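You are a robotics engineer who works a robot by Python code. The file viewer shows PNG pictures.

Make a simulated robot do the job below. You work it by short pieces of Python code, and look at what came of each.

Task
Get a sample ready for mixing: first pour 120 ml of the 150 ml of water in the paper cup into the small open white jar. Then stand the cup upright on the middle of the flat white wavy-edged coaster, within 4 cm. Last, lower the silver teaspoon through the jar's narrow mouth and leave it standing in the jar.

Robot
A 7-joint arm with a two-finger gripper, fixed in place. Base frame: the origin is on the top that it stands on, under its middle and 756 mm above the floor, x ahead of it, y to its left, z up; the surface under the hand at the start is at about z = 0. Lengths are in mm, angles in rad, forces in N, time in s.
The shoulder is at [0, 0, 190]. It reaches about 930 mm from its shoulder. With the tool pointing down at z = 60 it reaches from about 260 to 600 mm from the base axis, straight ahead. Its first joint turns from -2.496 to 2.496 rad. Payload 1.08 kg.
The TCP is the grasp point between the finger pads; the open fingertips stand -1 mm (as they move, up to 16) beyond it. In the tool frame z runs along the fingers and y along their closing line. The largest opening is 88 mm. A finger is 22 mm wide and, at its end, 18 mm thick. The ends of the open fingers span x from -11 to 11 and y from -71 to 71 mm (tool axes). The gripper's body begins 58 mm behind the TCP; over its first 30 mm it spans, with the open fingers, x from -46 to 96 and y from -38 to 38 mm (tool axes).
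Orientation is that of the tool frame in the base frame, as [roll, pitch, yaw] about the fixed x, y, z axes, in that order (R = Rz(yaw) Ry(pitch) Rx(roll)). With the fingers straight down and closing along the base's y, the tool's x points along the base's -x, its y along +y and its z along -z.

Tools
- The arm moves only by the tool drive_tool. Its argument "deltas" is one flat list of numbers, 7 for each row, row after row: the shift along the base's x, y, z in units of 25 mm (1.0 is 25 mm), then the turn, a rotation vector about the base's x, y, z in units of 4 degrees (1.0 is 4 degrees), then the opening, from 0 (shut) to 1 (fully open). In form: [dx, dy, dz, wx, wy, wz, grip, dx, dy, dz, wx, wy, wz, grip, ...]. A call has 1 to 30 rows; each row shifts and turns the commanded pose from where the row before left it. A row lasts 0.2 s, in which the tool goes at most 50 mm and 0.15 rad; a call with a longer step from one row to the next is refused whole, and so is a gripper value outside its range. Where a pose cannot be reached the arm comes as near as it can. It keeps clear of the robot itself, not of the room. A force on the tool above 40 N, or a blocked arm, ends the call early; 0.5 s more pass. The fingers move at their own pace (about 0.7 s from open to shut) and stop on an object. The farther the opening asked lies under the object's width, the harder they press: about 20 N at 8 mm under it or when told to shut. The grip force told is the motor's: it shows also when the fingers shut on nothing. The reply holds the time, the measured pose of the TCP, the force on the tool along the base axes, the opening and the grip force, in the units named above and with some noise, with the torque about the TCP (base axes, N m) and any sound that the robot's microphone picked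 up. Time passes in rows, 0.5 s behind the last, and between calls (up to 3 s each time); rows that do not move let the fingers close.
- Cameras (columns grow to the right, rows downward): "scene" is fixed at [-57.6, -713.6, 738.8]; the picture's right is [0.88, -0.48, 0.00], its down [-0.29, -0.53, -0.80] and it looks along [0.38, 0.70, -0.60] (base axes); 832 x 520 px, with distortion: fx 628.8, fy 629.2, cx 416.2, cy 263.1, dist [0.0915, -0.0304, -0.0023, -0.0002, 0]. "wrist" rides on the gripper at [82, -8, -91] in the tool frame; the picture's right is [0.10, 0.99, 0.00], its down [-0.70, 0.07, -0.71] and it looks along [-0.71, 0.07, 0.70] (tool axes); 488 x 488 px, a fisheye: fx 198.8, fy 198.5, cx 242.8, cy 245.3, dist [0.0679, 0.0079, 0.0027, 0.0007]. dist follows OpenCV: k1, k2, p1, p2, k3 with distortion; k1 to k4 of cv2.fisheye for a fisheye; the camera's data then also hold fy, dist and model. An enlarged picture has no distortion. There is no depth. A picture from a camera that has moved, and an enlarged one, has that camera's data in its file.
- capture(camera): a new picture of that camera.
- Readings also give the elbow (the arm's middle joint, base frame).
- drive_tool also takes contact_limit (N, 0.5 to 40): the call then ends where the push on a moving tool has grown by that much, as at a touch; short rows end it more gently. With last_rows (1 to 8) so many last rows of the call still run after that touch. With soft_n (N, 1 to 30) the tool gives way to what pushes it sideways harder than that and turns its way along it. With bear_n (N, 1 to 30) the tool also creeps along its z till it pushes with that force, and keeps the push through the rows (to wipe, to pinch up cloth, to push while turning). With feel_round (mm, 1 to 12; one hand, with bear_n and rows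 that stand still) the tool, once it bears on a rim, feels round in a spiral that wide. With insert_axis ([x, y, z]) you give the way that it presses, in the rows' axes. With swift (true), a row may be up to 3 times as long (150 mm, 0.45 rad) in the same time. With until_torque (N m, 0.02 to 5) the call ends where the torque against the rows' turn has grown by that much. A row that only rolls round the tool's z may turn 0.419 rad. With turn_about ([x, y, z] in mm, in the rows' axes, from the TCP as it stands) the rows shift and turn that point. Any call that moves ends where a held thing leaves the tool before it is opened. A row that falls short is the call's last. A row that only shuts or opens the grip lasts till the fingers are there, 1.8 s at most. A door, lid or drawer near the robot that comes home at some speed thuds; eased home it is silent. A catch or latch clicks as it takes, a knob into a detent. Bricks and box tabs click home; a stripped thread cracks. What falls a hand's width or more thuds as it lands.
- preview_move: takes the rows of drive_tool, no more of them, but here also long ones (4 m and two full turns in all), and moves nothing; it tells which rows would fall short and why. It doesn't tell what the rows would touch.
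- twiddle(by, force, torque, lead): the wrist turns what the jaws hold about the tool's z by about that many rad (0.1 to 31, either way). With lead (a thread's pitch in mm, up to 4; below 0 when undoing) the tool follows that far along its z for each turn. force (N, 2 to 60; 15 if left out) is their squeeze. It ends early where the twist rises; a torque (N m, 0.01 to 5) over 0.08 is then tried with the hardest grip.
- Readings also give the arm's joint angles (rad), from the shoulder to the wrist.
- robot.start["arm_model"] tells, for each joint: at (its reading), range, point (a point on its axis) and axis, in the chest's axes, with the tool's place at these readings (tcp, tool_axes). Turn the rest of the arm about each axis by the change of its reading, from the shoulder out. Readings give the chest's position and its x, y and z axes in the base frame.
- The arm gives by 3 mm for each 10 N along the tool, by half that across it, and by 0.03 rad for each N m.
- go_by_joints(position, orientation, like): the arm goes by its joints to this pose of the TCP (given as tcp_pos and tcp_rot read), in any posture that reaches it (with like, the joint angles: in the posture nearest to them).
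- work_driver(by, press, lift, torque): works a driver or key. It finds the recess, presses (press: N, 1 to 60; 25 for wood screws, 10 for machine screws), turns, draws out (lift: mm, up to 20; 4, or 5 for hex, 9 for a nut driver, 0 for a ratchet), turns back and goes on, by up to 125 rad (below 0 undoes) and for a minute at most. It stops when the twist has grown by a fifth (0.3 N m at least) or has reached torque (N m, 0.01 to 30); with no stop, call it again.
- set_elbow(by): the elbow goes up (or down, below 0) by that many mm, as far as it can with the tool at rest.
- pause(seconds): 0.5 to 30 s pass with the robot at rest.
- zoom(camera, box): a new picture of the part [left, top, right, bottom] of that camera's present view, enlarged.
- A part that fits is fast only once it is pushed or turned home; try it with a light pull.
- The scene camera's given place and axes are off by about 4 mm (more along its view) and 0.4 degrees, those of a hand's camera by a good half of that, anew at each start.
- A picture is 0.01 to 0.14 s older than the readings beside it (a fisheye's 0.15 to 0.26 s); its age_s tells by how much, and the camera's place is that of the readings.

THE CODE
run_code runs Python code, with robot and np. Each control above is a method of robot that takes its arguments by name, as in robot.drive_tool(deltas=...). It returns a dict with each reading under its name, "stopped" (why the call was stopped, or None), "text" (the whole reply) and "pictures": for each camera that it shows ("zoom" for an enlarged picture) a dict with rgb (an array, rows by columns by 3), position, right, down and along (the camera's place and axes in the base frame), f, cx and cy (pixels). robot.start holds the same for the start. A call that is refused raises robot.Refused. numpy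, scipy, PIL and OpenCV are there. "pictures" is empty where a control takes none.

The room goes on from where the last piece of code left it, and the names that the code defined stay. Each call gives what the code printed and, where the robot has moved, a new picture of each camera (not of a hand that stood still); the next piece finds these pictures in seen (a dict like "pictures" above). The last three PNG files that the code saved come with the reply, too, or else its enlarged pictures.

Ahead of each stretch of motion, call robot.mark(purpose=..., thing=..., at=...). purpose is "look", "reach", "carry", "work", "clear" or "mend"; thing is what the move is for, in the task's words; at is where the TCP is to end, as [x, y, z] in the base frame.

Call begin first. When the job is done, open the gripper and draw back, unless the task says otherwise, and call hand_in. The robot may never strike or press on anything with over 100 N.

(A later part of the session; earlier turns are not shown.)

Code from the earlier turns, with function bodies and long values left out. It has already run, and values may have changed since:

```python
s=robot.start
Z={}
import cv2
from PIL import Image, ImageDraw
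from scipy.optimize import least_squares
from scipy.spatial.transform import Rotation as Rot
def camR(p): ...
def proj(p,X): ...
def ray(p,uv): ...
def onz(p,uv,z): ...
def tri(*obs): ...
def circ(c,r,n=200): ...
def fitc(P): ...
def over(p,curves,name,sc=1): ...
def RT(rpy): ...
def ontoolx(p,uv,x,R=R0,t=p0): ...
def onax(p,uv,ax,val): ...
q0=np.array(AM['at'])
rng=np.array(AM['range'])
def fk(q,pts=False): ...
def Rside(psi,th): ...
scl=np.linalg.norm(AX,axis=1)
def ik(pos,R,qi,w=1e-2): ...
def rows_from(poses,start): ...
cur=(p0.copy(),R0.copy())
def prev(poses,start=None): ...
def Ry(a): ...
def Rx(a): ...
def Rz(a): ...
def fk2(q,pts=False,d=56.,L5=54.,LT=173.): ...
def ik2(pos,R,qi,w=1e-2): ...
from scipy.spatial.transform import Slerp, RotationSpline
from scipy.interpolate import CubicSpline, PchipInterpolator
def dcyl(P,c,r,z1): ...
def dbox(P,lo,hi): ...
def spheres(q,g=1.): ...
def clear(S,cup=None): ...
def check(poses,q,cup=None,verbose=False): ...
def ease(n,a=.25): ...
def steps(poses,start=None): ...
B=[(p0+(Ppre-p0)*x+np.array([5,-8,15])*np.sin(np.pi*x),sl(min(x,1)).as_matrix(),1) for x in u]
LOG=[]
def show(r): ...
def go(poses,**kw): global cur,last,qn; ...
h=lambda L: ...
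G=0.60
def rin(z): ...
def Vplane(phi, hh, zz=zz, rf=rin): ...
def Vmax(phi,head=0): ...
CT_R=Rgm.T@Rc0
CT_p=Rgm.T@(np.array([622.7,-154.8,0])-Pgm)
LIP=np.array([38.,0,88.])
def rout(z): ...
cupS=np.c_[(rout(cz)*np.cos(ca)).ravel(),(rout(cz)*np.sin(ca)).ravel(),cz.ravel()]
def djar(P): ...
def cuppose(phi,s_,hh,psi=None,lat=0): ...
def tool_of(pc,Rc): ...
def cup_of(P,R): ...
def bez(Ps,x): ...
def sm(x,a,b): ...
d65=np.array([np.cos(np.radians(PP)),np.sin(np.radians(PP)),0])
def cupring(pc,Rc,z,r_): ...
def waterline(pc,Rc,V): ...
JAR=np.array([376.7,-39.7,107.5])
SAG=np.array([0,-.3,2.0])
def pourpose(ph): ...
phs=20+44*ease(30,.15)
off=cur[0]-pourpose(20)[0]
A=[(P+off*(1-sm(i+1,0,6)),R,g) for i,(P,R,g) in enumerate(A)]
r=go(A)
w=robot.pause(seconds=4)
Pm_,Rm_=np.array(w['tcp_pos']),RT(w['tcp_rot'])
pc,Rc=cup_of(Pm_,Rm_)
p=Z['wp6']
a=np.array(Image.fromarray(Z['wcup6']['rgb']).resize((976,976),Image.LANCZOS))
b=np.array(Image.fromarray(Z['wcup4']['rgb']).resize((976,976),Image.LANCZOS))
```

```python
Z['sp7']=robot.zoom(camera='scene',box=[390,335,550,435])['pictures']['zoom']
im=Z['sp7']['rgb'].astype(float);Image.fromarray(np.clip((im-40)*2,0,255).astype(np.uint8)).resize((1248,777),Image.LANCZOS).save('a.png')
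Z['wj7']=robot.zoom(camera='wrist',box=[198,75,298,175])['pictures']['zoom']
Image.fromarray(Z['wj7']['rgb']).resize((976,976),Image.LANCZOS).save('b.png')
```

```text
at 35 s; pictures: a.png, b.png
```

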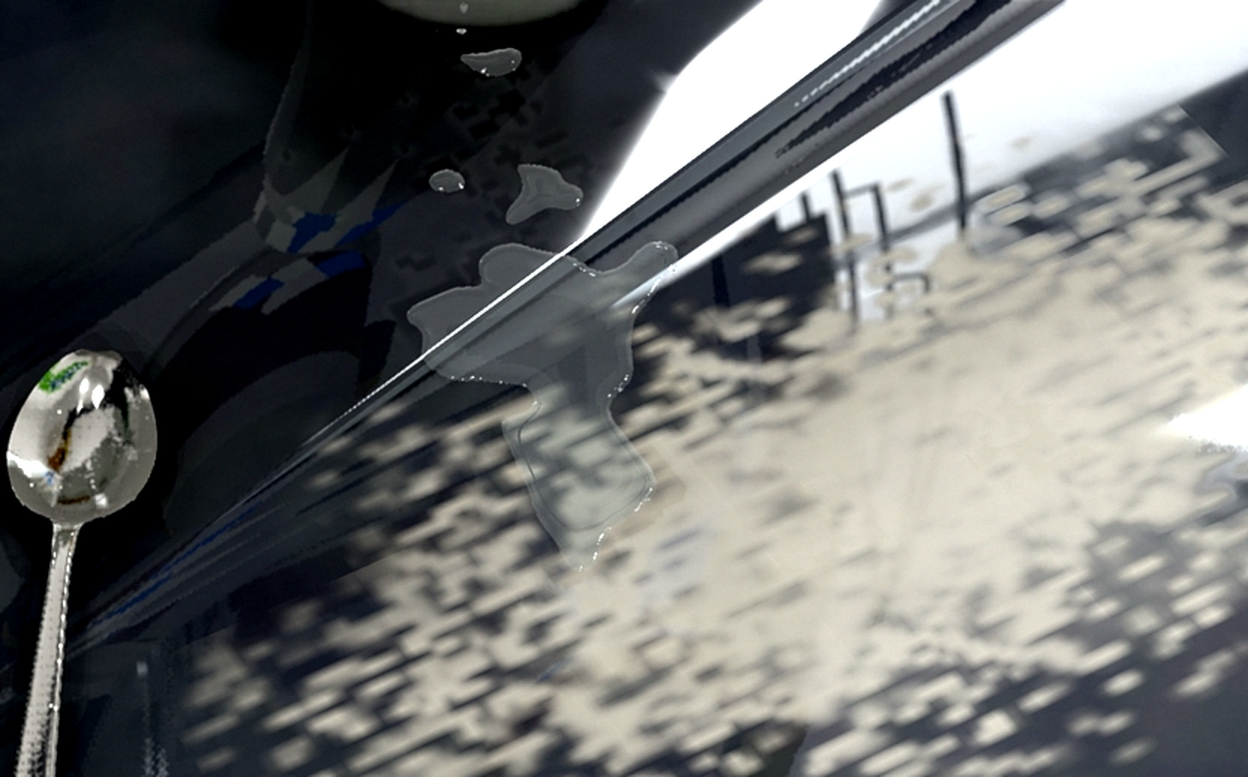

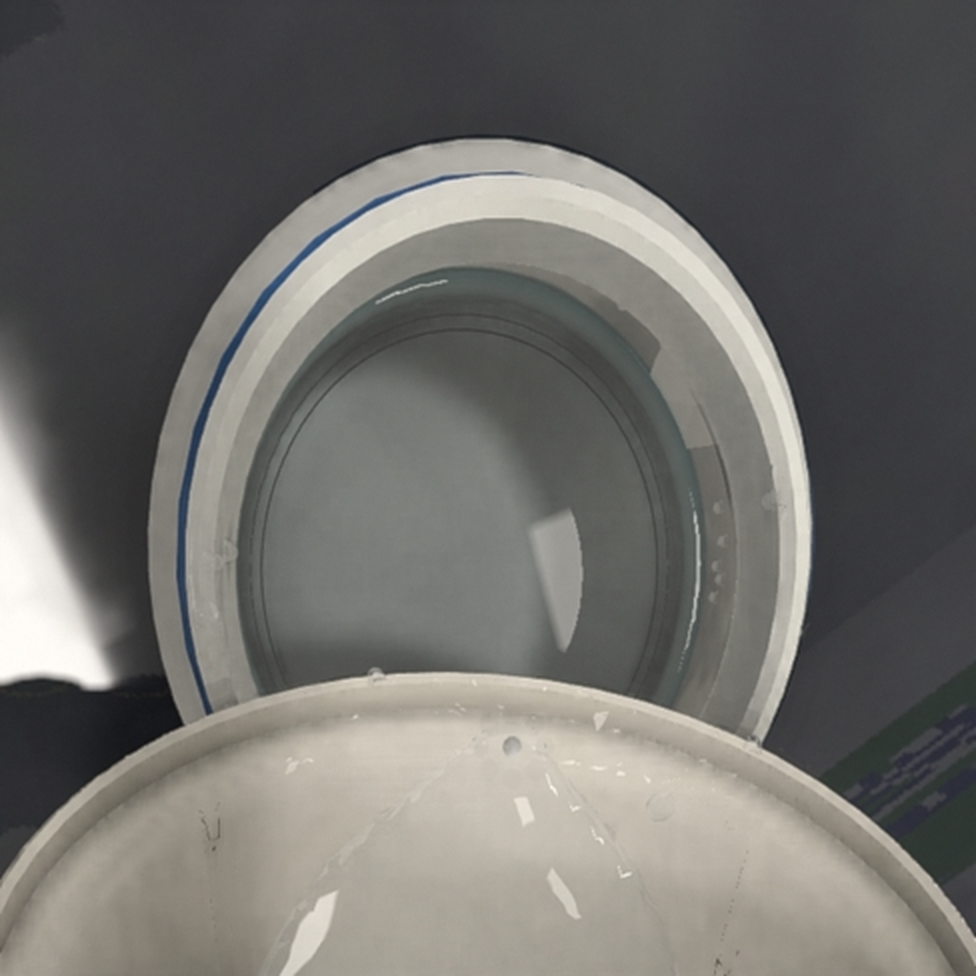

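```python
pud=np.array([(408,315),(450,290),(480,283),(483,255),(515,243),(565,256),(600,273),(645,245),(675,250),(660,285),(632,320),(630,375),(610,405),(653,475),(640,510),(605,535),(585,570),(545,525),(505,430),(537,400),(525,385),(450,378),(425,355)])/1.5
P=onz(Z['sp7'],pud,0);print('area',cv2.contourArea(P[:,:2].astype(np.float32)),P.min(0),P.max(0))
p=Z['wj7']
rimo=h([(192,520),(205,430),(245,320),(320,235),(410,187),(500,174),(600,195),(700,270),(770,380),(808,520),(795,660)])
rimi=h([(212,520),(240,390),(310,290),(400,235),(500,218),(600,243),(690,315),(755,420),(779,540),(765,680)])
wat=h([(460,268),(560,289),(640,355),(690,450),(706,560),(692,660)])
for z in [104,106,108,110]: print(z,fitc(onz(p,rimo,z)),fitc(onz(p,rimi,z)))
c=fitc(onz(p,rimo,107))[:2]
for z in [25,30,35,40,45,50,60,70,80,90]:
    P=onz(p,wat,z);print(z,np.hypot(*(P[:,:2]-c).T),fitc(P))
print('cam',p['position'])
```

```text
area 2262.604055707925 [ 302.56 -201.54    0.  ] [ 364.08 -121.82    0.  ]
104 [375.7  -41.58  28.8    0.37] [375.1  -42.09  26.85   0.3 ]
106 [375.61 -41.5   28.41   0.37] [375.01 -42.01  26.49   0.3 ]
108 [375.51 -41.43  28.02   0.36] [374.92 -41.93  26.13   0.3 ]
110 [375.41 -41.36  27.64   0.36] [374.83 -41.86  25.77   0.29]
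25 [33.89 34.18 34.34 34.44 34.51 34.89] [375.7  -41.97  34.39   0.09]
30 [33.2  33.41 33.5  33.55 33.58 33.93] [375.54 -41.85  33.64   0.08]
35 [32.52 32.65 32.66 32.65 32.64 32.97] [375.38 -41.72  32.88   0.08]
40 [31.84 31.88 31.83 31.75 31.7  32.02] [375.22 -41.6   32.13   0.08]
45 [31.15 31.12 30.99 30.85 30.76 31.06] [375.06 -41.48  31.37   0.08]
50 [30.47 30.36 30.16 29.96 29.83 30.1 ] [374.9  -41.35  30.62   0.08]
60 [29.12 28.84 28.49 28.17 27.95 28.18] [374.58 -41.1   29.11   0.07]
70 [27.76 27.33 26.83 26.39 26.08 26.26] [374.26 -40.85  27.6    0.07]
80 [26.42 25.83 25.18 24.61 24.21 24.34] [373.94 -40.6   26.09   0.07]
90 [25.09 24.34 23.54 22.83 22.34 22.42] [373.62 -40.36  24.58   0.06]
cam [368.4 -36.3 252.9]
at 35 s; pictures: none, as the robot has not moved
```

```python
Z['wc7']=robot.zoom(camera='wrist',box=[165,130,335,300])['pictures']['zoom']
im=np.array(Image.fromarray(Z['wc7']['rgb']).resize((976,976),Image.LANCZOS)).astype(float)
g=im.mean(2);hp=g-cv2.GaussianBlur(g,(0,0),10)
Image.fromarray(np.clip(im+3*hp[...,None],0,255).astype(np.uint8)).save('a.png')
Z['sc7']=robot.zoom(camera='scene',box=[410,240,510,335])['pictures']['zoom']
over(Z['sc7'],[cupring(pc,Rc,0,25.5),cupring(pc,Rc,15.5,28.3),cupring(pc,Rc,71,34.3)],'b.png')
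Image.fromarray(Z['wcup6']['rgb']).resize((976,976),Image.LANCZOS).save('c.png')
```

```text
at 35 s; pictures: a.png, b.png, c.png
```

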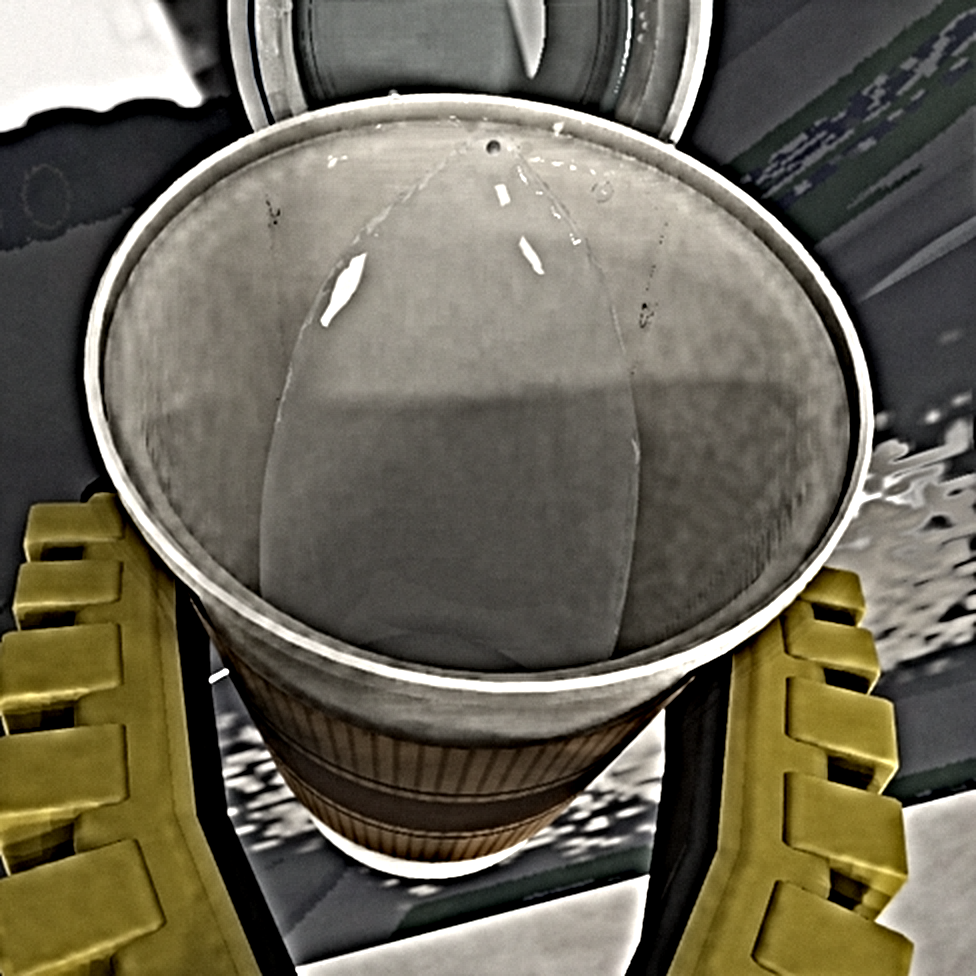

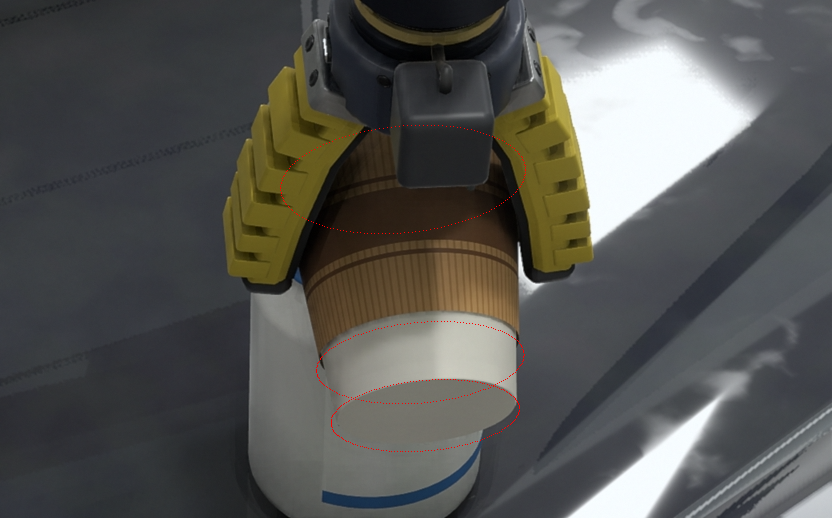

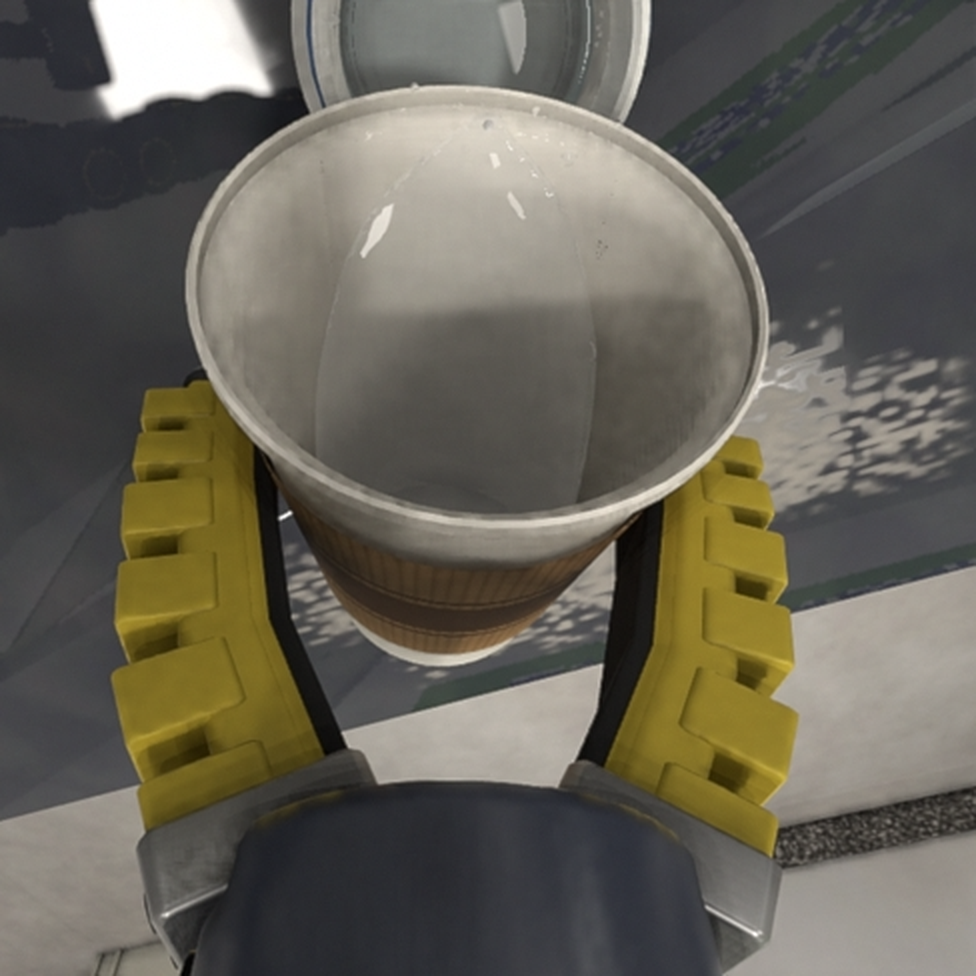

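```python
from scipy.spatial import cKDTree
def fitcup(p,Pm,Rm,rim,base,slv=None):
    pc0,Rc0=cup_of(Pm,Rm);a=np.linspace(0,2*np.pi,4000)
    def pose(x): return pc0+Rc0@(x[:3]+np.array([0,0,55]))-Rc0@Rot.from_rotvec(np.radians([x[3],x[4],0])).as_matrix()@np.array([0,0,55.]),Rc0@Rot.from_rotvec(np.radians([x[3],x[4],0])).as_matrix()
    def f(x):
        pc,Rc=pose(x);o=[]
        for pts,z,r_,e in [(rim,88.6,38,x[5]),(base,0,25.5,0)]:
            C=np.c_[(r_+e*.4)*np.cos(a),(r_-e)*np.sin(a),np.full(len(a),z)];uv=proj(p,C@Rc.T+pc);i=cKDTree(uv).query(pts)[1];t=uv[(i+1)%len(a)]-uv[i-1];t/=np.linalg.norm(t,axis=1)[:,None];d=pts-uv[i];o+=list(d[:,0]*t[:,1]-d[:,1]*t[:,0])
        return np.r_[o,.1*x]
    r_=least_squares(f,np.zeros(6),diff_step=None);return r_.x,np.std(r_.fun),pose(r_.x)
rim4=h([(194,285),(210,210),(262,146),(350,104),(440,94),(550,109),(660,166),(740,250),(771,345),(752,415),(690,480),(600,521),(500,531),(400,515),(300,469),(225,390)])
base4=h([(375,661),(400,674),(435,682),(470,677),(500,662)])
rim6=h([(185,275),(202,200),(255,139),(350,95),(440,85),(550,100),(660,156),(738,240),(769,335),(752,408),(690,476),(600,517),(500,527),(400,512),(300,468),(218,385)])
base6=h([(372,643),(400,660),(435,667),(470,662),(500,647)])
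r4=LOG[3];x4,e4,_=fitcup(Z['wcup4'],np.array(r4['tcp_pos']),RT(r4['tcp_rot']),rim4,base4);print(r4['tcp_pos'],x4,e4)
x6,e6,(pc6,Rc6)=fitcup(Z['wcup6'],Pm_,Rm_,rim6,base6);print(x6,e6,'tilt',np.degrees(np.arccos(Rc6[2,2])),'lip',pc6+Rc6@LIP)
wl7=h([(261,580),(262,510),(276,425),(300,340),(330,280),(380,220),(440,168),(540,190),(580,245),(615,315),(633,400),(639,470),(632,560),(616,645)])
def hitcup(p,uv,pc,Rc,e=0):
    out=[]
    for d in ray(p,uv):
        t=np.arange(100,260,.05);X=(p['position']+t[:,None]*d-pc)@Rc;k=np.clip(X[:,2]/88,0,1)
        ins=(np.hypot(X[:,0]/(1+.4*e*k/38),X[:,1]/(1-e*k/38))<rin(X[:,2]))&(X[:,2]>4.5)&(X[:,2]<88.6);out.append(X[np.where(ins)[0].max()])
    return np.array(out)
X=hitcup(Z['wc7'],wl7,pc6,Rc6,x6[5]);H=X@Rc6[2];ph6=np.degrees(np.arccos(Rc6[2,2]));print(np.c_[X,H]);print(H.mean(),Vplane(ph6,H.mean()),Vmax(ph6))
```

```text
[609.4, -157.1, 81.4] [-1.75 -0.93  1.59  0.21  0.7   1.75] 0.9099066415066529
[-0.91  1.23  0.31  0.34 -1.16  0.95] 0.8461413401713183 tilt 62.83937394966743 lip [373.51 -47.1  123.51]
[[  8.17  25.75  31.9    7.28]
 [ 12.3   25.41  43.15   8.74]
 [ 17.78  23.53  54.36   8.98]
 [ 22.81  20.59  64.58   9.17]
 [ 26.61  17.13  70.98   8.71]
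 [ 30.55  11.51  77.05   7.98]
 [ 33.43   4.94  82.55   7.94]
 [ 32.79  -7.01  81.6    8.08]
 [ 29.99 -12.73  76.92   8.44]
 [ 25.71 -18.37  70.76   9.44]
 [ 20.27 -22.63  62.2   10.37]
 [ 15.3  -25.19  54.61  11.33]
 [  8.69 -26.85  43.35  12.08]
 [  1.33 -26.98  32.16  13.51]]
9.432720590587893 50.27509758903266 45.14114031919234
at 35 s; pictures: none, as the robot has not moved
```

```python
phg=np.arange(30,84,.5);Hg=np.arange(0,20,.5)
VT=np.array([[Vmax(a,b) for b in Hg] for a in phg])
from scipy.interpolate import RegularGridInterpolator
def head(ph,V):
    i=np.clip((ph-30)/.5,0,len(phg)-1.001);k=int(i);row=VT[k]*(1-(i-k))+VT[k+1]*(i-k);return np.interp(V,row,Hg),row[0]
def sim(seq,V=49,C=.565,dphi=-1.8,tau=.12,ph0=64,fast=None,th=3.,T=1.):
    t=np.arange(0,len(seq)*.2+T,.005);c=np.interp(t,np.arange(len(seq)+1)*.2,np.r_[ph0,seq]);x=ph0;V0=V;low=0;Qm=0
    for ci in c:
        x+=(ci-x)*.005/tau;H,Vm=head(x+dphi,V);Q=C*H*H if fast is None else max(V-Vm,0)/fast;V-=Q*.005;low+=Q*.005*(Q<th);Qm=max(Qm,Q)
    return round(V0-V,1),round(low,2),round(Qm)
print('first pour',sim(phs,150,ph0=20,T=4.5),sim(phs,150,ph0=20,T=4.5,C=1.1),sim(phs,150,ph0=20,T=4.5,C=.3))
for seq in ([68,73,76,77,77,73,65,57,49],[68,73,76,77,77,77,73,65,57,49],[68,72,74.5,75.5,76,76,72,64,56,48],[68,72,74,75,75.5,76,76,72,64,56,48],[69,75,78,78,74,66,58,50]):
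    print(seq,[sim(seq,C=C) for C in(.3,.565,1.1)],sim(seq,fast=.3))
```

```text
first pour (np.float64(97.0), np.float64(4.51), 31) (np.float64(99.7), np.float64(4.26), 34) (np.float64(92.2), np.float64(3.76), 28)
[68, 73, 76, 77, 77, 73, 65, 57, 49] [(np.float64(14.9), np.float64(0.34), 20), (np.float64(20.9), np.float64(0.28), 30), (np.float64(26.7), np.float64(0.24), 41)] (np.float64(34.1), np.float64(0.03), 47)
[68, 73, 76, 77, 77, 77, 73, 65, 57, 49] [(np.float64(17.4), np.float64(0.36), 20), (np.float64(23.5), np.float64(0.3), 30), (np.float64(29.1), np.float64(0.26), 41)] (np.float64(35.9), np.float64(0.05), 47)
[68, 72, 74.5, 75.5, 76, 76, 72, 64, 56, 48] [(np.float64(15.1), np.float64(0.38), 17), (np.float64(20.8), np.float64(0.29), 24), (np.float64(26.1), np.float64(0.26), 34)] (np.float64(33.5), np.float64(0.04), 42)
[68, 72, 74, 75, 75.5, 76, 76, 72, 64, 56, 48] [(np.float64(16.6), np.float64(0.39), 15), (np.float64(22.3), np.float64(0.31), 23), (np.float64(27.4), np.float64(0.28), 32)] (np.float64(34.3), np.float64(0.05), 41)
[69, 75, 78, 78, 74, 66, 58, 50] [(np.float64(14.5), np.float64(0.31), 24), (np.float64(20.7), np.float64(0.25), 36), (np.float64(26.9), np.float64(0.22), 49)] (np.float64(34.1), np.float64(0.03), 54)
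at 35 s; pictures: none, as the robot has not moved
```

```python
seq=[68,72,74,75,75.5,76,76,72,64,56,48,40,33,27,23,20.7,20]
A=[]
for i,x in enumerate(seq):
    P,R,g=pourpose(x);k=sm(i,8,13);A.append((P+k*(np.array([0,0,4.])-4*d65),R,g))
print(steps(A),[round(djar(cupS@cup_of(P-SAG,R)[1].T+cup_of(P-SAG,R)[0]).min(),1) for P,R,g in A])
t=prev(A)['text'];print(t)
assert t.startswith('every')
robot.mark(purpose='work',thing='pour water from the paper cup into the white jar',at=[float(x) for x in A[-1][0]])
r=go(A)
w=robot.pause(seconds=6);show(w)
Z['wc8']=robot.zoom(camera='wrist',box=[165,100,335,270])['pictures']['zoom']
Pm_,Rm_=np.array(w['tcp_pos']),RT(w['tcp_rot'])
im=np.array(Image.fromarray(Z['wc8']['rgb']).resize((976,976),Image.LANCZOS)).astype(float)
g=im.mean(2);hp=g-cv2.GaussianBlur(g,(0,0),10)
Image.fromarray(np.clip(im+3*hp[...,None],0,255).astype(np.uint8)).save('a.png')
Z['sp8']=robot.zoom(camera='scene',box=[390,335,550,435])['pictures']['zoom']
im=Z['sp8']['rgb'].astype(float);Image.fromarray(np.clip((im-40)*2,0,255).astype(np.uint8)).resize((1248,777),Image.LANCZOS).save('b.png')
Z['wcup8']=robot.zoom(camera='wrist',box=[140,130,360,350])['pictures']['zoom']
Image.fromarray(Z['wcup8']['rgb']).resize((976,976),Image.LANCZOS).save('c.png')
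```

```text
(np.float64(7.4), np.float64(0.14)) [np.float64(8.2), np.float64(9.3), np.float64(9.9), np.float64(10.2), np.float64(10.4), np.float64(10.5), np.float64(10.5), np.float64(9.3), np.float64(7.1), np.float64(6.0), np.float64(7.2), np.float64(8.8), np.float64(10.4), np.float64(11.4), np.float64(14.6), np.float64(17.2), np.float64(18.1)]
every row is in reach
{'stopped': None, 'clock': 38.4, 'tcp_pos': [340.6, -118.5, 120.6], 'tcp_rot': [3.139, -0.967, 1.13], 'contact_force': [0.1, -0.2, -0.2], 'ft_torque': [0.03, 0.0, 0.02], 'finger_gap': 56.0, 'gripper_force': 6.2, 'joint angles': [0.649, 0.316, 0.304, 0.456, 0.494, 0.326, 0.534], 'elbow': [186.8, -271.0, 412.0], "joints allow a turn about the tool's z of": [2.618, -3.84]}
 pos err [ 0.28 -0.27 -1.73] rot err deg [ 0.11 -0.19 -0.07] fk [ 338.58 -117.25  119.02]
{'stopped': None, 'clock': 44.5, 'tcp_pos': [340.7, -118.4, 120.7], 'tcp_rot': [3.138, -0.966, 1.132], 'contact_force': [-0.3, 0.7, -1.8], 'mean force': [0.05, 0.0, -0.49], 'ft_torque': [0.01, -0.02, 0.0], 'finger_gap': 56.0, 'gripper_force': 6.6, 'joint angles': [0.649, 0.314, 0.304, 0.456, 0.494, 0.325, 0.536], 'elbow': [186.8, -271.0, 412.0]}
at 45 s; pictures: scene, wrist, a.png, b.png, c.png
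```

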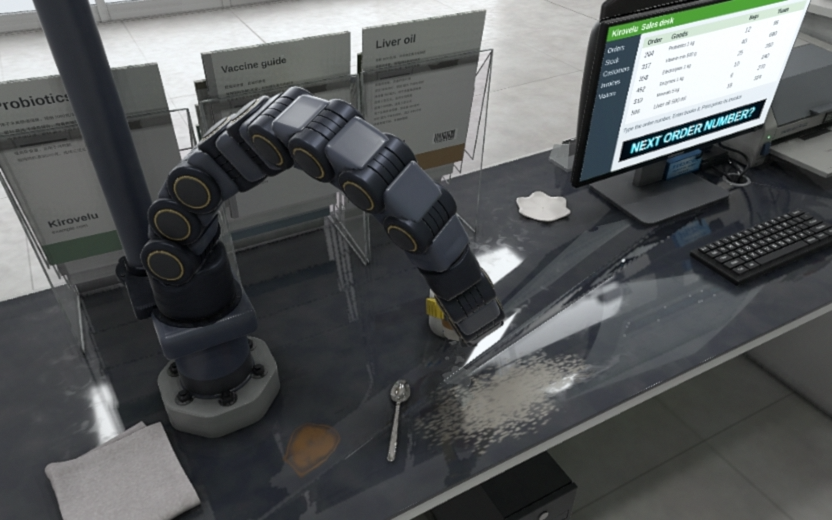

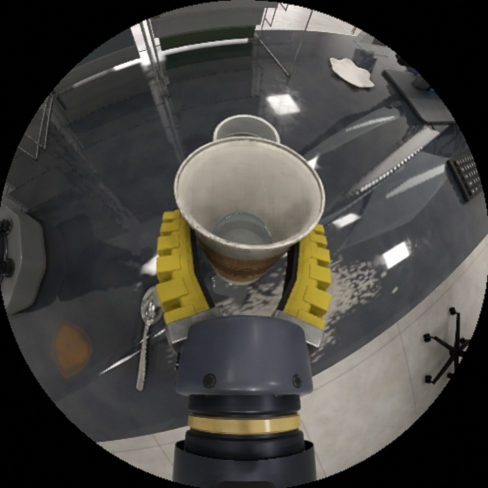

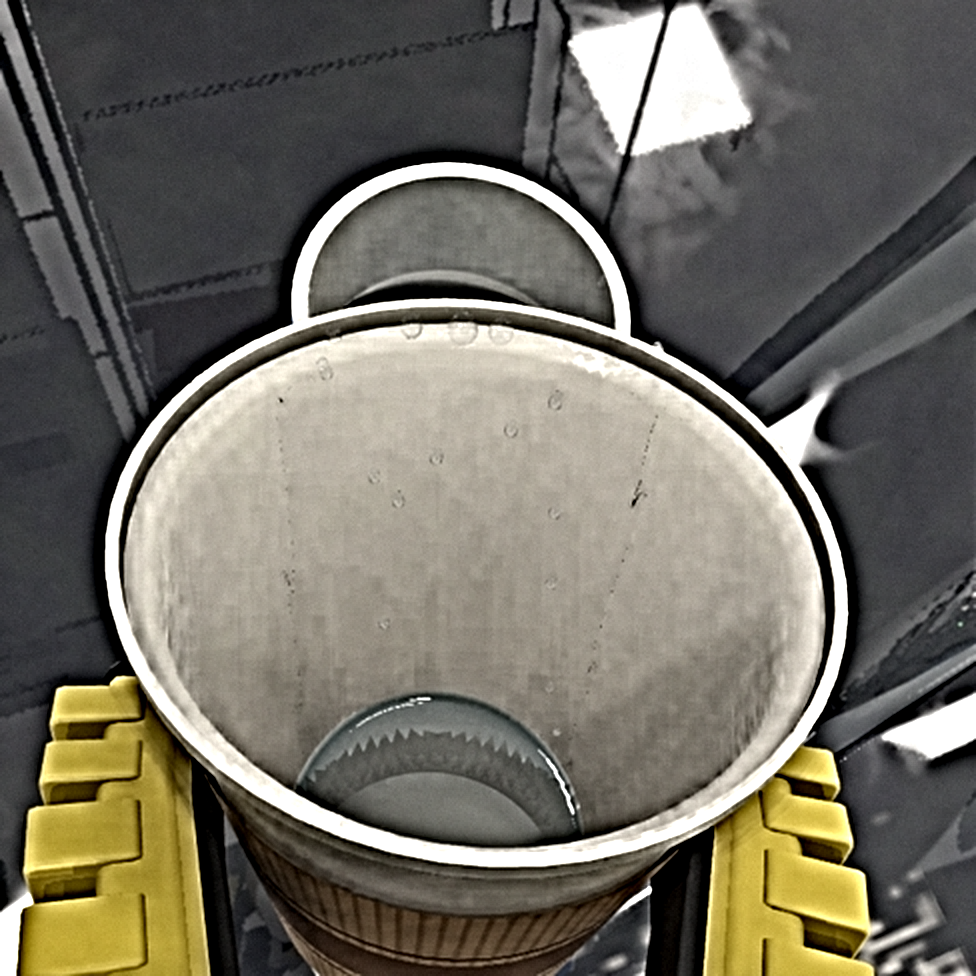

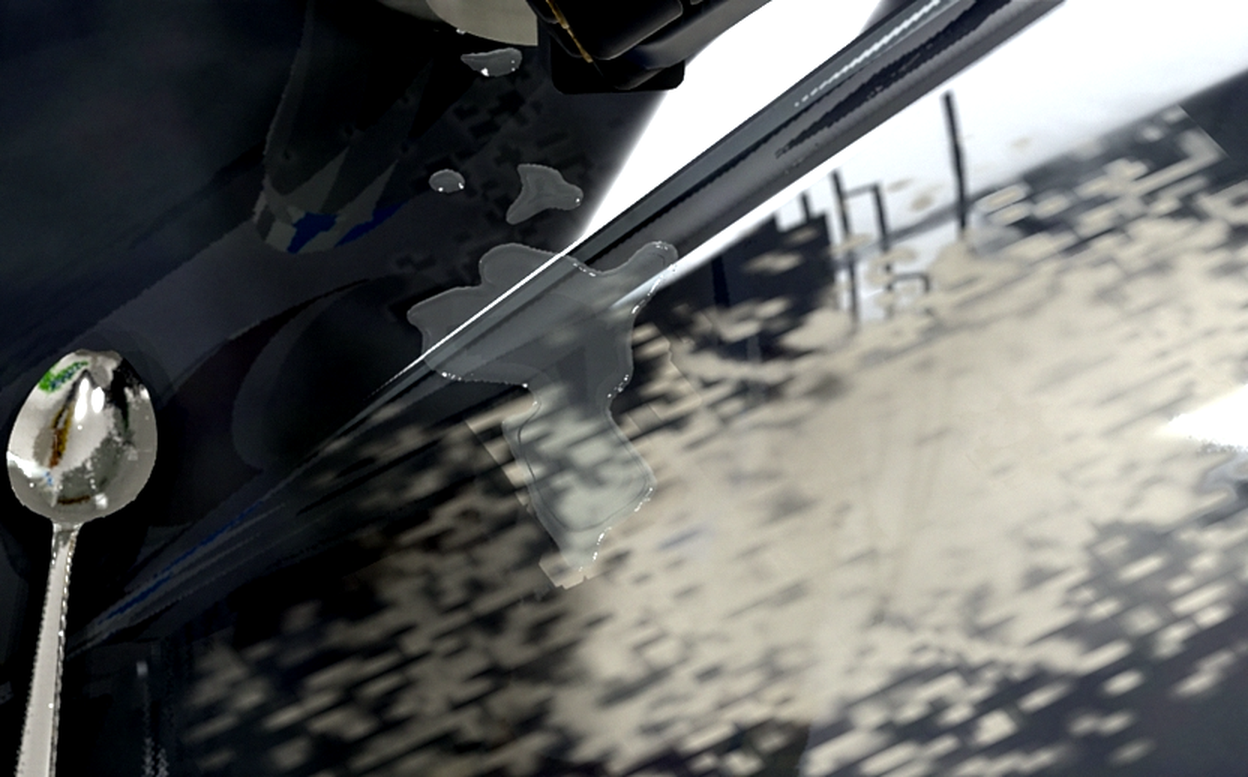

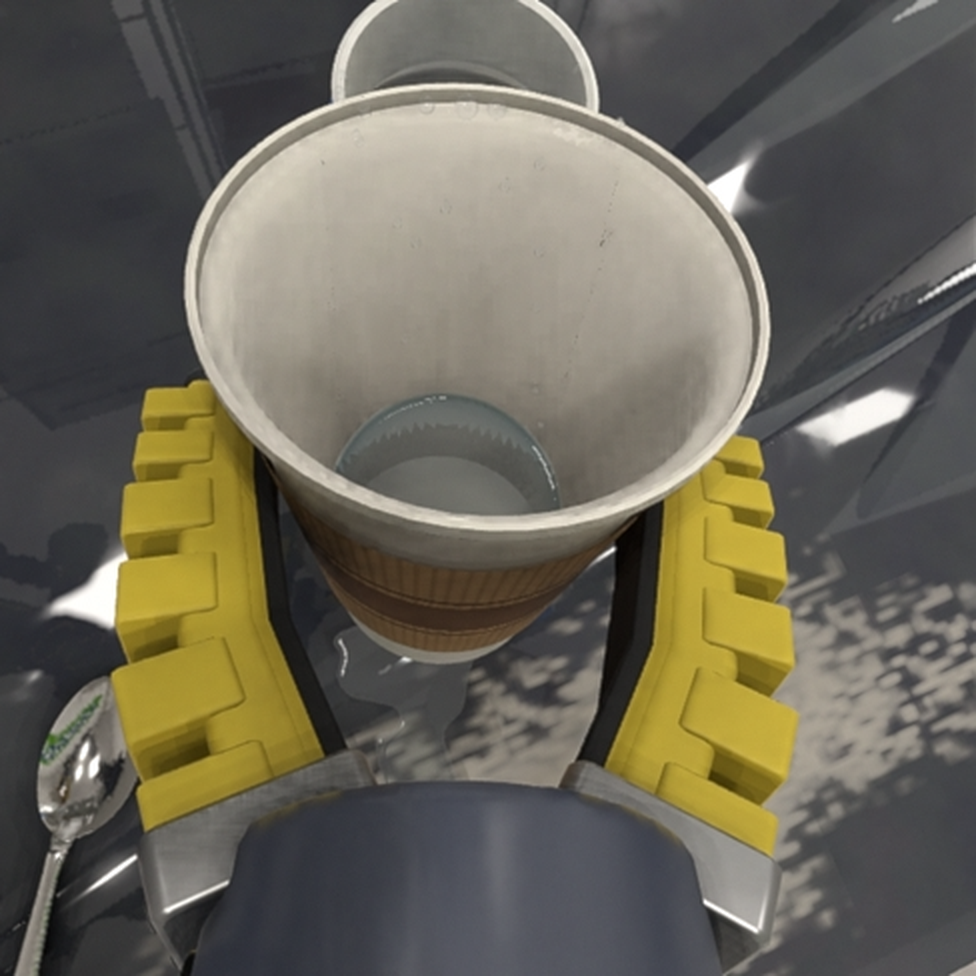

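```python
rim8=h([(184,275),(202,199),(255,138),(350,93),(440,84),(550,99),(660,155),(738,239),(770,335),(753,409),(690,478),(600,519),(500,529),(400,514),(300,470),(217,386)])
base8=h([(372,640),(400,657),(435,664),(470,659),(500,644)])
x8,e8,(pc8,Rc8)=fitcup(Z['wcup8'],Pm_,Rm_,rim8,base8);ph8=np.degrees(np.arccos(Rc8[2,2]));print(x8,e8,ph8)
wl8=h([(296,785),(325,738),(370,706),(420,693),(460,696),(510,718),(550,757),(575,800),(582,828)])
X=hitcup(Z['wc8'],wl8,pc8,Rc8,x8[5]);H=X@Rc8[2];print(np.c_[X,H]);print(H.mean(),Vplane(ph8,H.mean()),'per mm',Vplane(ph8,H.mean()+1)-Vplane(ph8,H.mean()))
# same method on the full cup, as a check
_,_,(pc4,Rc4)=fitcup(Z['wcup4'],np.array(r4['tcp_pos']),RT(r4['tcp_rot']),rim4,base4)
wl4=h([(290,320),(320,280),(370,254),(440,243),(520,256),(590,294),(640,350),(661,420)])
X=hitcup(Z['wcup4'],wl4,pc4,Rc4,x4[5]);print(X[:,2],Vplane(0,X[:,2].mean()))
fl8=h([(340,812),(375,783),(420,772),(470,781),(515,808),(535,838)])
print(hitcup(Z['wc8'],fl8,pc8,Rc8,x8[5]))
```

```text
[ 1.63  0.11  0.53  0.26 -1.54  0.78] 0.8745138313508004 18.34693556398062
[[ 11.68  22.83  18.2   13.63]
 [ 18.64  18.39  22.89  15.88]
 [ 24.12  11.09  25.63  16.76]
 [ 26.64   2.65  27.11  17.35]
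 [ 26.46  -4.29  27.41  17.68]
 [ 23.2  -13.14  26.62  17.94]
 [ 16.87 -20.29  24.94  18.33]
 [  9.22 -24.55  23.87  19.72]
 [  4.39 -25.74  22.92  20.34]]
17.514776002787233 27.91361636961515 per mm 2.209786498740552
[66.01 67.37 67.11 66.78 66.54 66.27 66.47 67.18] 150.29924052876328
[[ 14.95  15.47   4.52]
 [ 21.9    9.31   4.54]
 [ 24.33   0.85   5.82]
 [ 22.76  -8.77   6.39]
 [ 17.22 -17.34   6.77]
 [ 11.71 -21.27   5.53]]
at 45 s; pictures: none, as the robot has not moved
```

```python
def hitrefr(p,uv,pc,Rc,level,e=0):
    out=[]
    for d in ray(p,uv):
        zw=pc[2]+level;E=p['position']+d*(zw-p['position'][2])/d[2];hx=d[:2]/1.333;d2=np.r_[hx,-np.sqrt(1-hx@hx)]
        t=np.arange(0,100,.05);X=(E+t[:,None]*d2-pc)@Rc
        ins=(np.hypot(X[:,0],X[:,1])<np.where(X[:,2]>0,rin(X[:,2]),23.7+.11*X[:,2]));out.append(X[np.where(ins)[0].max()])
    return np.array(out)
print(hitrefr(Z['wc8'],fl8,pc8,Rc8,17.5)[:,2])
fl4=h([(350,470),(375,443),(412,429),(450,428),(490,440),(525,467),(547,505)])
print(hitrefr(Z['wcup4'],fl4,pc4,Rc4,66.7)[:,2])
for zf in [1,2.5,4.5]:
    z_=np.arange(zf,88.6,.25)+.125;k=150/Vplane(0,66.7,z_);print(zf,k,k*Vplane(ph8,17.5,z_))
```

```text
[-2.61  1.73  3.58  4.08  4.54  3.13]
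[0.39 3.15 3.43 3.29 3.   2.25 1.18]
1 0.9567143564189583 32.51679187779884
2.5 0.9734190387313689 30.46547984766474
4.5 0.997009999218711 27.568542321702356
at 45 s; pictures: none, as the robot has not moved
```

```python
def camtool(p,r_): R=RT(r_['tcp_rot']);return R.T@(p['position']-np.array(r_['tcp_pos'])),np.degrees(Rot.from_matrix(R.T@camR(p).T).as_rotvec())
print(camtool(s['pictures']['wrist'],s));print(camtool(Z['wcup1'],LOG[0]));print(camtool(Z['wcup2'],LOG[1]));print(camtool(Z['wcup4'],r4));print(camtool(Z['wj5'],LOG[4]));print(camtool(Z['wcup6'],LOG[5]));print(camtool(Z['wcup8'],w))
def incam(p,pc,Rc): return camR(p)@(pc-p['position']),camR(p)@Rc
a4,A4=incam(Z['wcup4'],pc4,Rc4);a8,A8=incam(Z['wcup8'],pc8,Rc8)
dp=A4.T@(a8-a4);dR=A4.T@A8;print('shift of base in cup frame',dp,np.degrees(Rot.from_matrix(dR).as_rotvec()))
CT_p0,CT_R0=CT_p.copy(),CT_R.copy()
CT_p=CT_p0+CT_R0@np.array([dp[0],0,dp[2]]);CT_R=CT_R0@Ry(Rot.from_matrix(dR).as_rotvec()[1]);print(CT_p,CT_R)
obs=[(Z['wmon'],(308.5,98.5)),(Z['wcoa1'],h([(726,741)])[0]),(Z['wco5'],h([(213.5,525.5)])[0])]
print(tri(*obs),tri(*obs,(Z['coaster'],(400,278))))
print('mon',tri((Z['wcoa1'],h([(735,507)])[0]),(Z['wmon'],(172,197)),(Z['wco5'],h([(512,374)])[0])))
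for psi in [20,22,24,26,28]:
    P,R=tool_of(np.array([745,183,4.]),Rz(np.radians(psi)))
    q,e=ik2(P,R,np.array([-.2,.6,0,.1,2.2,.15,.7]));print(psi,P,q,round(e,1),{k:round(v) for k,v in clear(spheres(q,.7)).items()},prev([([500,-60,170],Rside(45,17),G),([640,115,110],Rside(30,17),G),(P+[0,0,25],R,G),(P,R,G)])['text'][:150])
```

```text
(array([ 83.81,  -8.8 , -91.01]), array([-36.61, -32.97,  79.46]))
(array([ 82.68,  -9.71, -92.13]), array([-36.59, -33.  ,  79.41]))
(array([ 83.98, -10.21, -91.29]), array([-36.69, -33.07,  79.38]))
(array([ 83.61,  -8.55, -92.4 ]), array([-36.72, -32.99,  79.46]))
(array([ 83.04,  -8.18, -92.53]), array([-36.45, -32.89,  79.35]))
(array([ 81.92, -10.15, -92.89]), array([-36.44, -33.08,  79.44]))
(array([ 83.19,  -9.21, -90.91]), array([-36.74, -33.03,  79.39]))
shift of base in cup frame [ 4.31  0.47 -0.14] [ 0.08 -2.29 -0.04]
[-45.03  -0.02  23.91] [[ 0.29 -0.    0.96]
 [-0.   -1.   -0.  ]
 [ 0.96 -0.   -0.29]]
(array([748.47, 182.58,   2.69]), [np.float64(1.300398401934637), np.float64(0.8652450372942594), np.float64(1.7986852225808136)]) (array([746.95, 182.9 ,   4.41]), [np.float64(0.8134953642243569), np.float64(1.2053956717138543), np.float64(3.319424955090867), np.float64(4.347873027752663)])
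mon (array([736.58,  88.41, 102.91]), [np.float64(2.9789588689487836), np.float64(2.547324634560703), np.float64(2.389998412489335)])
20 [735.95 179.62  54.06] [-0.31  0.64  0.07  0.04  2.46  0.1   0.66] 0.0 {'jar': 87, 'stand': 9, 'mon': 27, 'table': 29} every row is in reach
22 [736.08 179.3   54.06] [-0.23  0.64  0.03  0.04  2.37  0.1   0.71] 0.0 {'jar': 81, 'stand': 15, 'mon': 26, 'table': 29} every row is in reach
24 [736.21 178.99  54.06] [-0.18  0.65  0.01  0.04  2.26  0.1   0.79] 1.0 {'jar': 76, 'stand': 21, 'mon': 26, 'table': 30} every row is in reach
26 [736.36 178.69  54.06] [-0.17  0.65  0.01  0.03  2.15  0.11  0.88] 2.5 {'jar': 73, 'stand': 26, 'mon': 25, 'table': 30} every row is in reach
28 [736.51 178.39  54.06] [-0.16  0.65  0.01  0.03  2.06  0.12  0.95] 4.3 {'jar': 70, 'stand': 31, 'mon': 24, 'table': 31} would fall short: row 4 (row 4: joint 2 at its end (1 is at the shoulder); short by 5.0 mm and 0.0 rad; no clear posture reaches the last pose from he
at 45 s; pictures: scene, wrist
```

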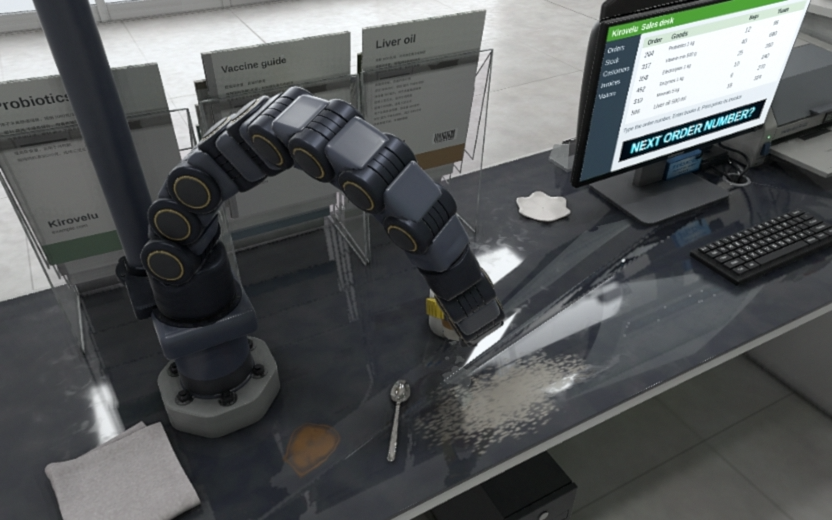

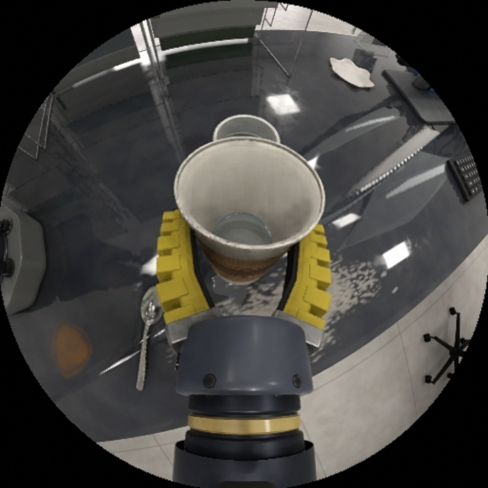

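```python
def jac(q):
    p,R=fk2(q);J=np.zeros((6,7))
    for i in range(7):
        d=np.zeros(7);d[i]=1e-5;p2,R2=fk2(q+d);J[:3,i]=(p2-p)/1e-5;J[3:,i]=200*Rot.from_matrix(R2@R.T).as_rotvec()/1e-5
    return p,R,J
def track(poses,q,W,it=3):
    Q=[];q=q.copy()
    for P,R,g in poses:
        for k in range(it):
            p,Rr,J=jac(q);e=np.r_[P-p,200*Rot.from_matrix(R@Rr.T).as_rotvec()];Wi=1/W**2
            for m in range(3):
                dq=Wi*(J.T@np.linalg.solve((J*Wi)@J.T+4*np.eye(6),e));bad=(q+dq>rng[:,1])|(q+dq<rng[:,0])
                if not bad.any(): break
                Wi=np.where(bad,Wi*1e-4,Wi)
            q=np.clip(q+dq,rng[:,0],rng[:,1])
        Q.append(q.copy())
    return np.array(Q)
def interp(a,b,n):
    sl=Slerp([0,1],Rot.from_matrix([RT(a['tcp_rot']),RT(b['tcp_rot'])]));return [(np.array(a['tcp_pos'])*(1-x)+x*np.array(b['tcp_pos']),sl(x).as_matrix(),1) for x in np.linspace(0,1,n+1)[1:]]
segs=[(q0,B[::2]+B[-1:],LOG[0])]+[(np.array(LOG[i]['joint angles']),interp(LOG[i],LOG[i+1],n_),LOG[i+1]) for i,n_ in[(0,4),(3,12),(4,10),(5,10)]]
for nm,W in [('raw',np.ones(7)),('sqrt',np.sqrt(scl)),('scl',scl)]:
    print(nm)
    for q_,ps,tg in segs: print('  ',track(ps,q_,W)[-1],np.array(tg['joint angles']))
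```

```text
raw
   [-0.12  0.5   0.59  0.26  1.55  0.4   0.57] [0.02 0.49 0.51 0.29 1.58 0.39 0.47]
   [-0.01  0.55  0.38  0.22  1.85  0.38  0.64] [-0.01  0.55  0.38  0.23  1.84  0.38  0.63]
   [0.71 0.32 0.21 0.47 0.68 0.33 0.43] [0.64 0.32 0.31 0.46 0.5  0.32 0.52]
   [ 0.44  0.19 -0.11  0.51  0.71  0.2   1.08] [ 0.45  0.19 -0.11  0.52  0.7   0.2   1.08]
   [0.65 0.31 0.3  0.46 0.5  0.33 0.53] [0.65 0.32 0.3  0.46 0.49 0.33 0.53]
sqrt
   [-0.08  0.5   0.57  0.27  1.55  0.4   0.54] [0.02 0.49 0.51 0.29 1.58 0.39 0.47]
   [-0.02  0.56  0.38  0.22  1.84  0.38  0.65] [-0.01  0.55  0.38  0.23  1.84  0.38  0.63]
   [0.67 0.32 0.27 0.46 0.58 0.32 0.48] [0.64 0.32 0.31 0.46 0.5  0.32 0.52]
   [ 0.43  0.19 -0.08  0.51  0.62  0.19  1.13] [ 0.45  0.19 -0.11  0.52  0.7   0.2   1.08]
   [0.68 0.32 0.25 0.46 0.58 0.33 0.49] [0.65 0.32 0.3  0.46 0.49 0.33 0.53]
scl
   [0.08 0.48 0.47 0.3  1.61 0.39 0.44] [0.02 0.49 0.51 0.29 1.58 0.39 0.47]
   [-0.    0.55  0.38  0.22  1.85  0.38  0.64] [-0.01  0.55  0.38  0.23  1.84  0.38  0.63]
   [0.59 0.31 0.38 0.45 0.37 0.31 0.59] [0.64 0.32 0.31 0.46 0.5  0.32 0.52]
   [ 0.41  0.19 -0.03  0.51  0.49  0.18  1.21] [ 0.45  0.19 -0.11  0.52  0.7   0.2   1.08]
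   [0.72 0.32 0.19 0.46 0.69 0.34 0.44] [0.65 0.32 0.3  0.46 0.49 0.33 0.53]
at 45 s; pictures: none, as the robot has not moved
```

```python
COA=np.array([746.,183.,5.]);PSC=23.
pcs,Rcs=cup_of(*cur);print(pcs,np.degrees(Rot.from_matrix(Rcs).as_euler('ZYX')))
e0=np.degrees(Rot.from_matrix(Rcs).as_euler('ZYX'))
mid0=pcs+Rcs@np.array([0,0,50.])
way=np.array([mid0,[395,-122,140],[470,-92,150],[545,-5,145],[620,85,128],[680,145,106],[725,174,90],[746,183,74]])
dd=np.r_[0,np.cumsum(np.linalg.norm(np.diff(way,axis=0),axis=1))];cs=CubicSpline(dd/dd[-1],way,bc_type='natural')
n=30;t=(np.arange(n)+.5)/n;v=np.minimum(np.sin(np.minimum(t/.22,1)*np.pi/2)**1.5,np.sin(np.minimum((1-t)/.5,1)*np.pi/2)**1.5);u=np.cumsum(v)/v.sum()
A=[]
for x in u:
    psi=np.interp(x,[0,.1,.45,.7,.85,1],[e0[0],62,45,33,27,PSC]);Rc=Rz(np.radians(psi))@Ry(np.radians(e0[1]*(1-sm(x,0,.25))))
    P,R=tool_of(cs(x)-Rc@np.array([0,0,50.]),Rc);A.append((P,R,G))
print(steps(A))
def cupclear(P,R):
    pc,Rc=cup_of(P,R);X=cupS@Rc.T+pc
    return dict(cj=djar(X).min(),cs=dbox(X,[-300,172,0],[572,400,440]).min(),cm=dbox(X,[734,85,100],[1300,125,430]).min(),cz=X[:,2].min())
for W in (np.ones(7),np.sqrt(scl),scl):
    Q=track(A,qn,W);C=[clear(spheres(q,.64)) for q in Q];print({k:round(min(c[k] for c in C)) for k in C[0]},Q[-1])
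    if W[1]>1 and W[1]<2:
        for i in range(0,30,2): print(A[i][0].round(),Q[i],{k:round(v) for k,v in {**C[i],**cupclear(*A[i][:2])}.items()})
Pl,Rl=tool_of(COA-[0,0,2],Rz(np.radians(PSC)))
print(prev(A)['text'],prev(A[1::2]+[(Pl,Rl,G)])['text'])
```

```text
[ 337.69 -123.66   71.7 ] [65.   17.71  0.  ]
(np.float64(27.4), np.float64(0.094))
{'jar': 32, 'stand': 18, 'mon': -5, 'table': 49} [-0.4   0.63  0.15  0.05  2.17  0.12  0.95]
{'jar': 32, 'stand': 18, 'mon': -5, 'table': 49} [-0.38  0.63  0.14  0.05  2.2   0.12  0.91]
[ 341. -119.  123.] [0.65 0.31 0.3  0.46 0.5  0.33 0.55] {'jar': 52, 'stand': 189, 'mon': 400, 'table': 110, 'cj': 18, 'cs': 235, 'cm': 389, 'cz': 64}
[ 356. -124.  129.] [0.62 0.31 0.3  0.44 0.52 0.34 0.58] {'jar': 46, 'stand': 188, 'mon': 391, 'table': 117, 'cj': 21, 'cs': 241, 'cm': 379, 'cz': 71}
[ 391. -130.  142.] [0.55 0.34 0.32 0.39 0.61 0.39 0.61] {'jar': 38, 'stand': 185, 'mon': 369, 'table': 130, 'cj': 29, 'cs': 250, 'cm': 353, 'cz': 86}
[ 439. -117.  149.] [0.41 0.37 0.37 0.36 0.79 0.43 0.59] {'jar': 32, 'stand': 175, 'mon': 327, 'table': 127, 'cj': 37, 'cs': 241, 'cm': 309, 'cz': 98}
[482. -84. 150.] [0.27 0.37 0.4  0.36 0.94 0.4  0.57] {'jar': 40, 'stand': 161, 'mon': 277, 'table': 125, 'cj': 57, 'cs': 210, 'cm': 256, 'cz': 100}
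[516. -43. 148.] [0.12 0.37 0.44 0.38 1.1  0.35 0.51] {'jar': 56, 'stand': 145, 'mon': 228, 'table': 123, 'cj': 85, 'cs': 170, 'cm': 206, 'cz': 98}
[547.   0. 144.] [-0.06  0.37  0.48  0.38  1.28  0.31  0.44] {'jar': 54, 'stand': 124, 'mon': 181, 'table': 119, 'cj': 121, 'cs': 127, 'cm': 158, 'cz': 94}
[580.  42. 137.] [-0.27  0.38  0.52  0.36  1.49  0.29  0.39] {'jar': 48, 'stand': 80, 'mon': 133, 'table': 112, 'cj': 164, 'cs': 87, 'cm': 113, 'cz': 87}
[613.  81. 128.] [-0.47  0.41  0.52  0.32  1.73  0.28  0.41] {'jar': 56, 'stand': 40, 'mon': 89, 'table': 102, 'cj': 210, 'cs': 61, 'cm': 75, 'cz': 77}
[645. 117. 115.] [-0.61  0.45  0.49  0.27  1.96  0.27  0.5 ] {'jar': 65, 'stand': 35, 'mon': 50, 'table': 90, 'cj': 254, 'cs': 58, 'cm': 42, 'cz': 65}
[677. 145. 105.] [-0.66  0.51  0.41  0.22  2.14  0.24  0.62] {'jar': 88, 'stand': 34, 'mon': 20, 'table': 80, 'cj': 292, 'cs': 78, 'cm': 16, 'cz': 55}
[704. 163.  96.] [-0.61  0.55  0.32  0.16  2.22  0.2   0.74] {'jar': 99, 'stand': 29, 'mon': -5, 'table': 71, 'cj': 324, 'cs': 103, 'cm': 10, 'cz': 46}
[723. 173.  86.] [-0.52  0.59  0.24  0.11  2.24  0.16  0.83] {'jar': 104, 'stand': 22, 'mon': 2, 'table': 61, 'cj': 343, 'cs': 122, 'cm': 14, 'cz': 36}
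[733. 177.  77.] [-0.43  0.62  0.17  0.07  2.22  0.13  0.89] {'jar': 99, 'stand': 20, 'mon': 5, 'table': 52, 'cj': 354, 'cs': 132, 'cm': 18, 'cz': 27}
[737. 179.  74.] [-0.38  0.63  0.14  0.05  2.2   0.12  0.91] {'jar': 95, 'stand': 18, 'mon': 8, 'table': 49, 'cj': 357, 'cs': 136, 'cm': 20, 'cz': 24}
{'jar': 32, 'stand': 18, 'mon': -5, 'table': 49} [-0.31  0.62  0.09  0.06  2.29  0.12  0.79]
every row is in reach every row is in reach
at 45 s; pictures: scene, wrist
```

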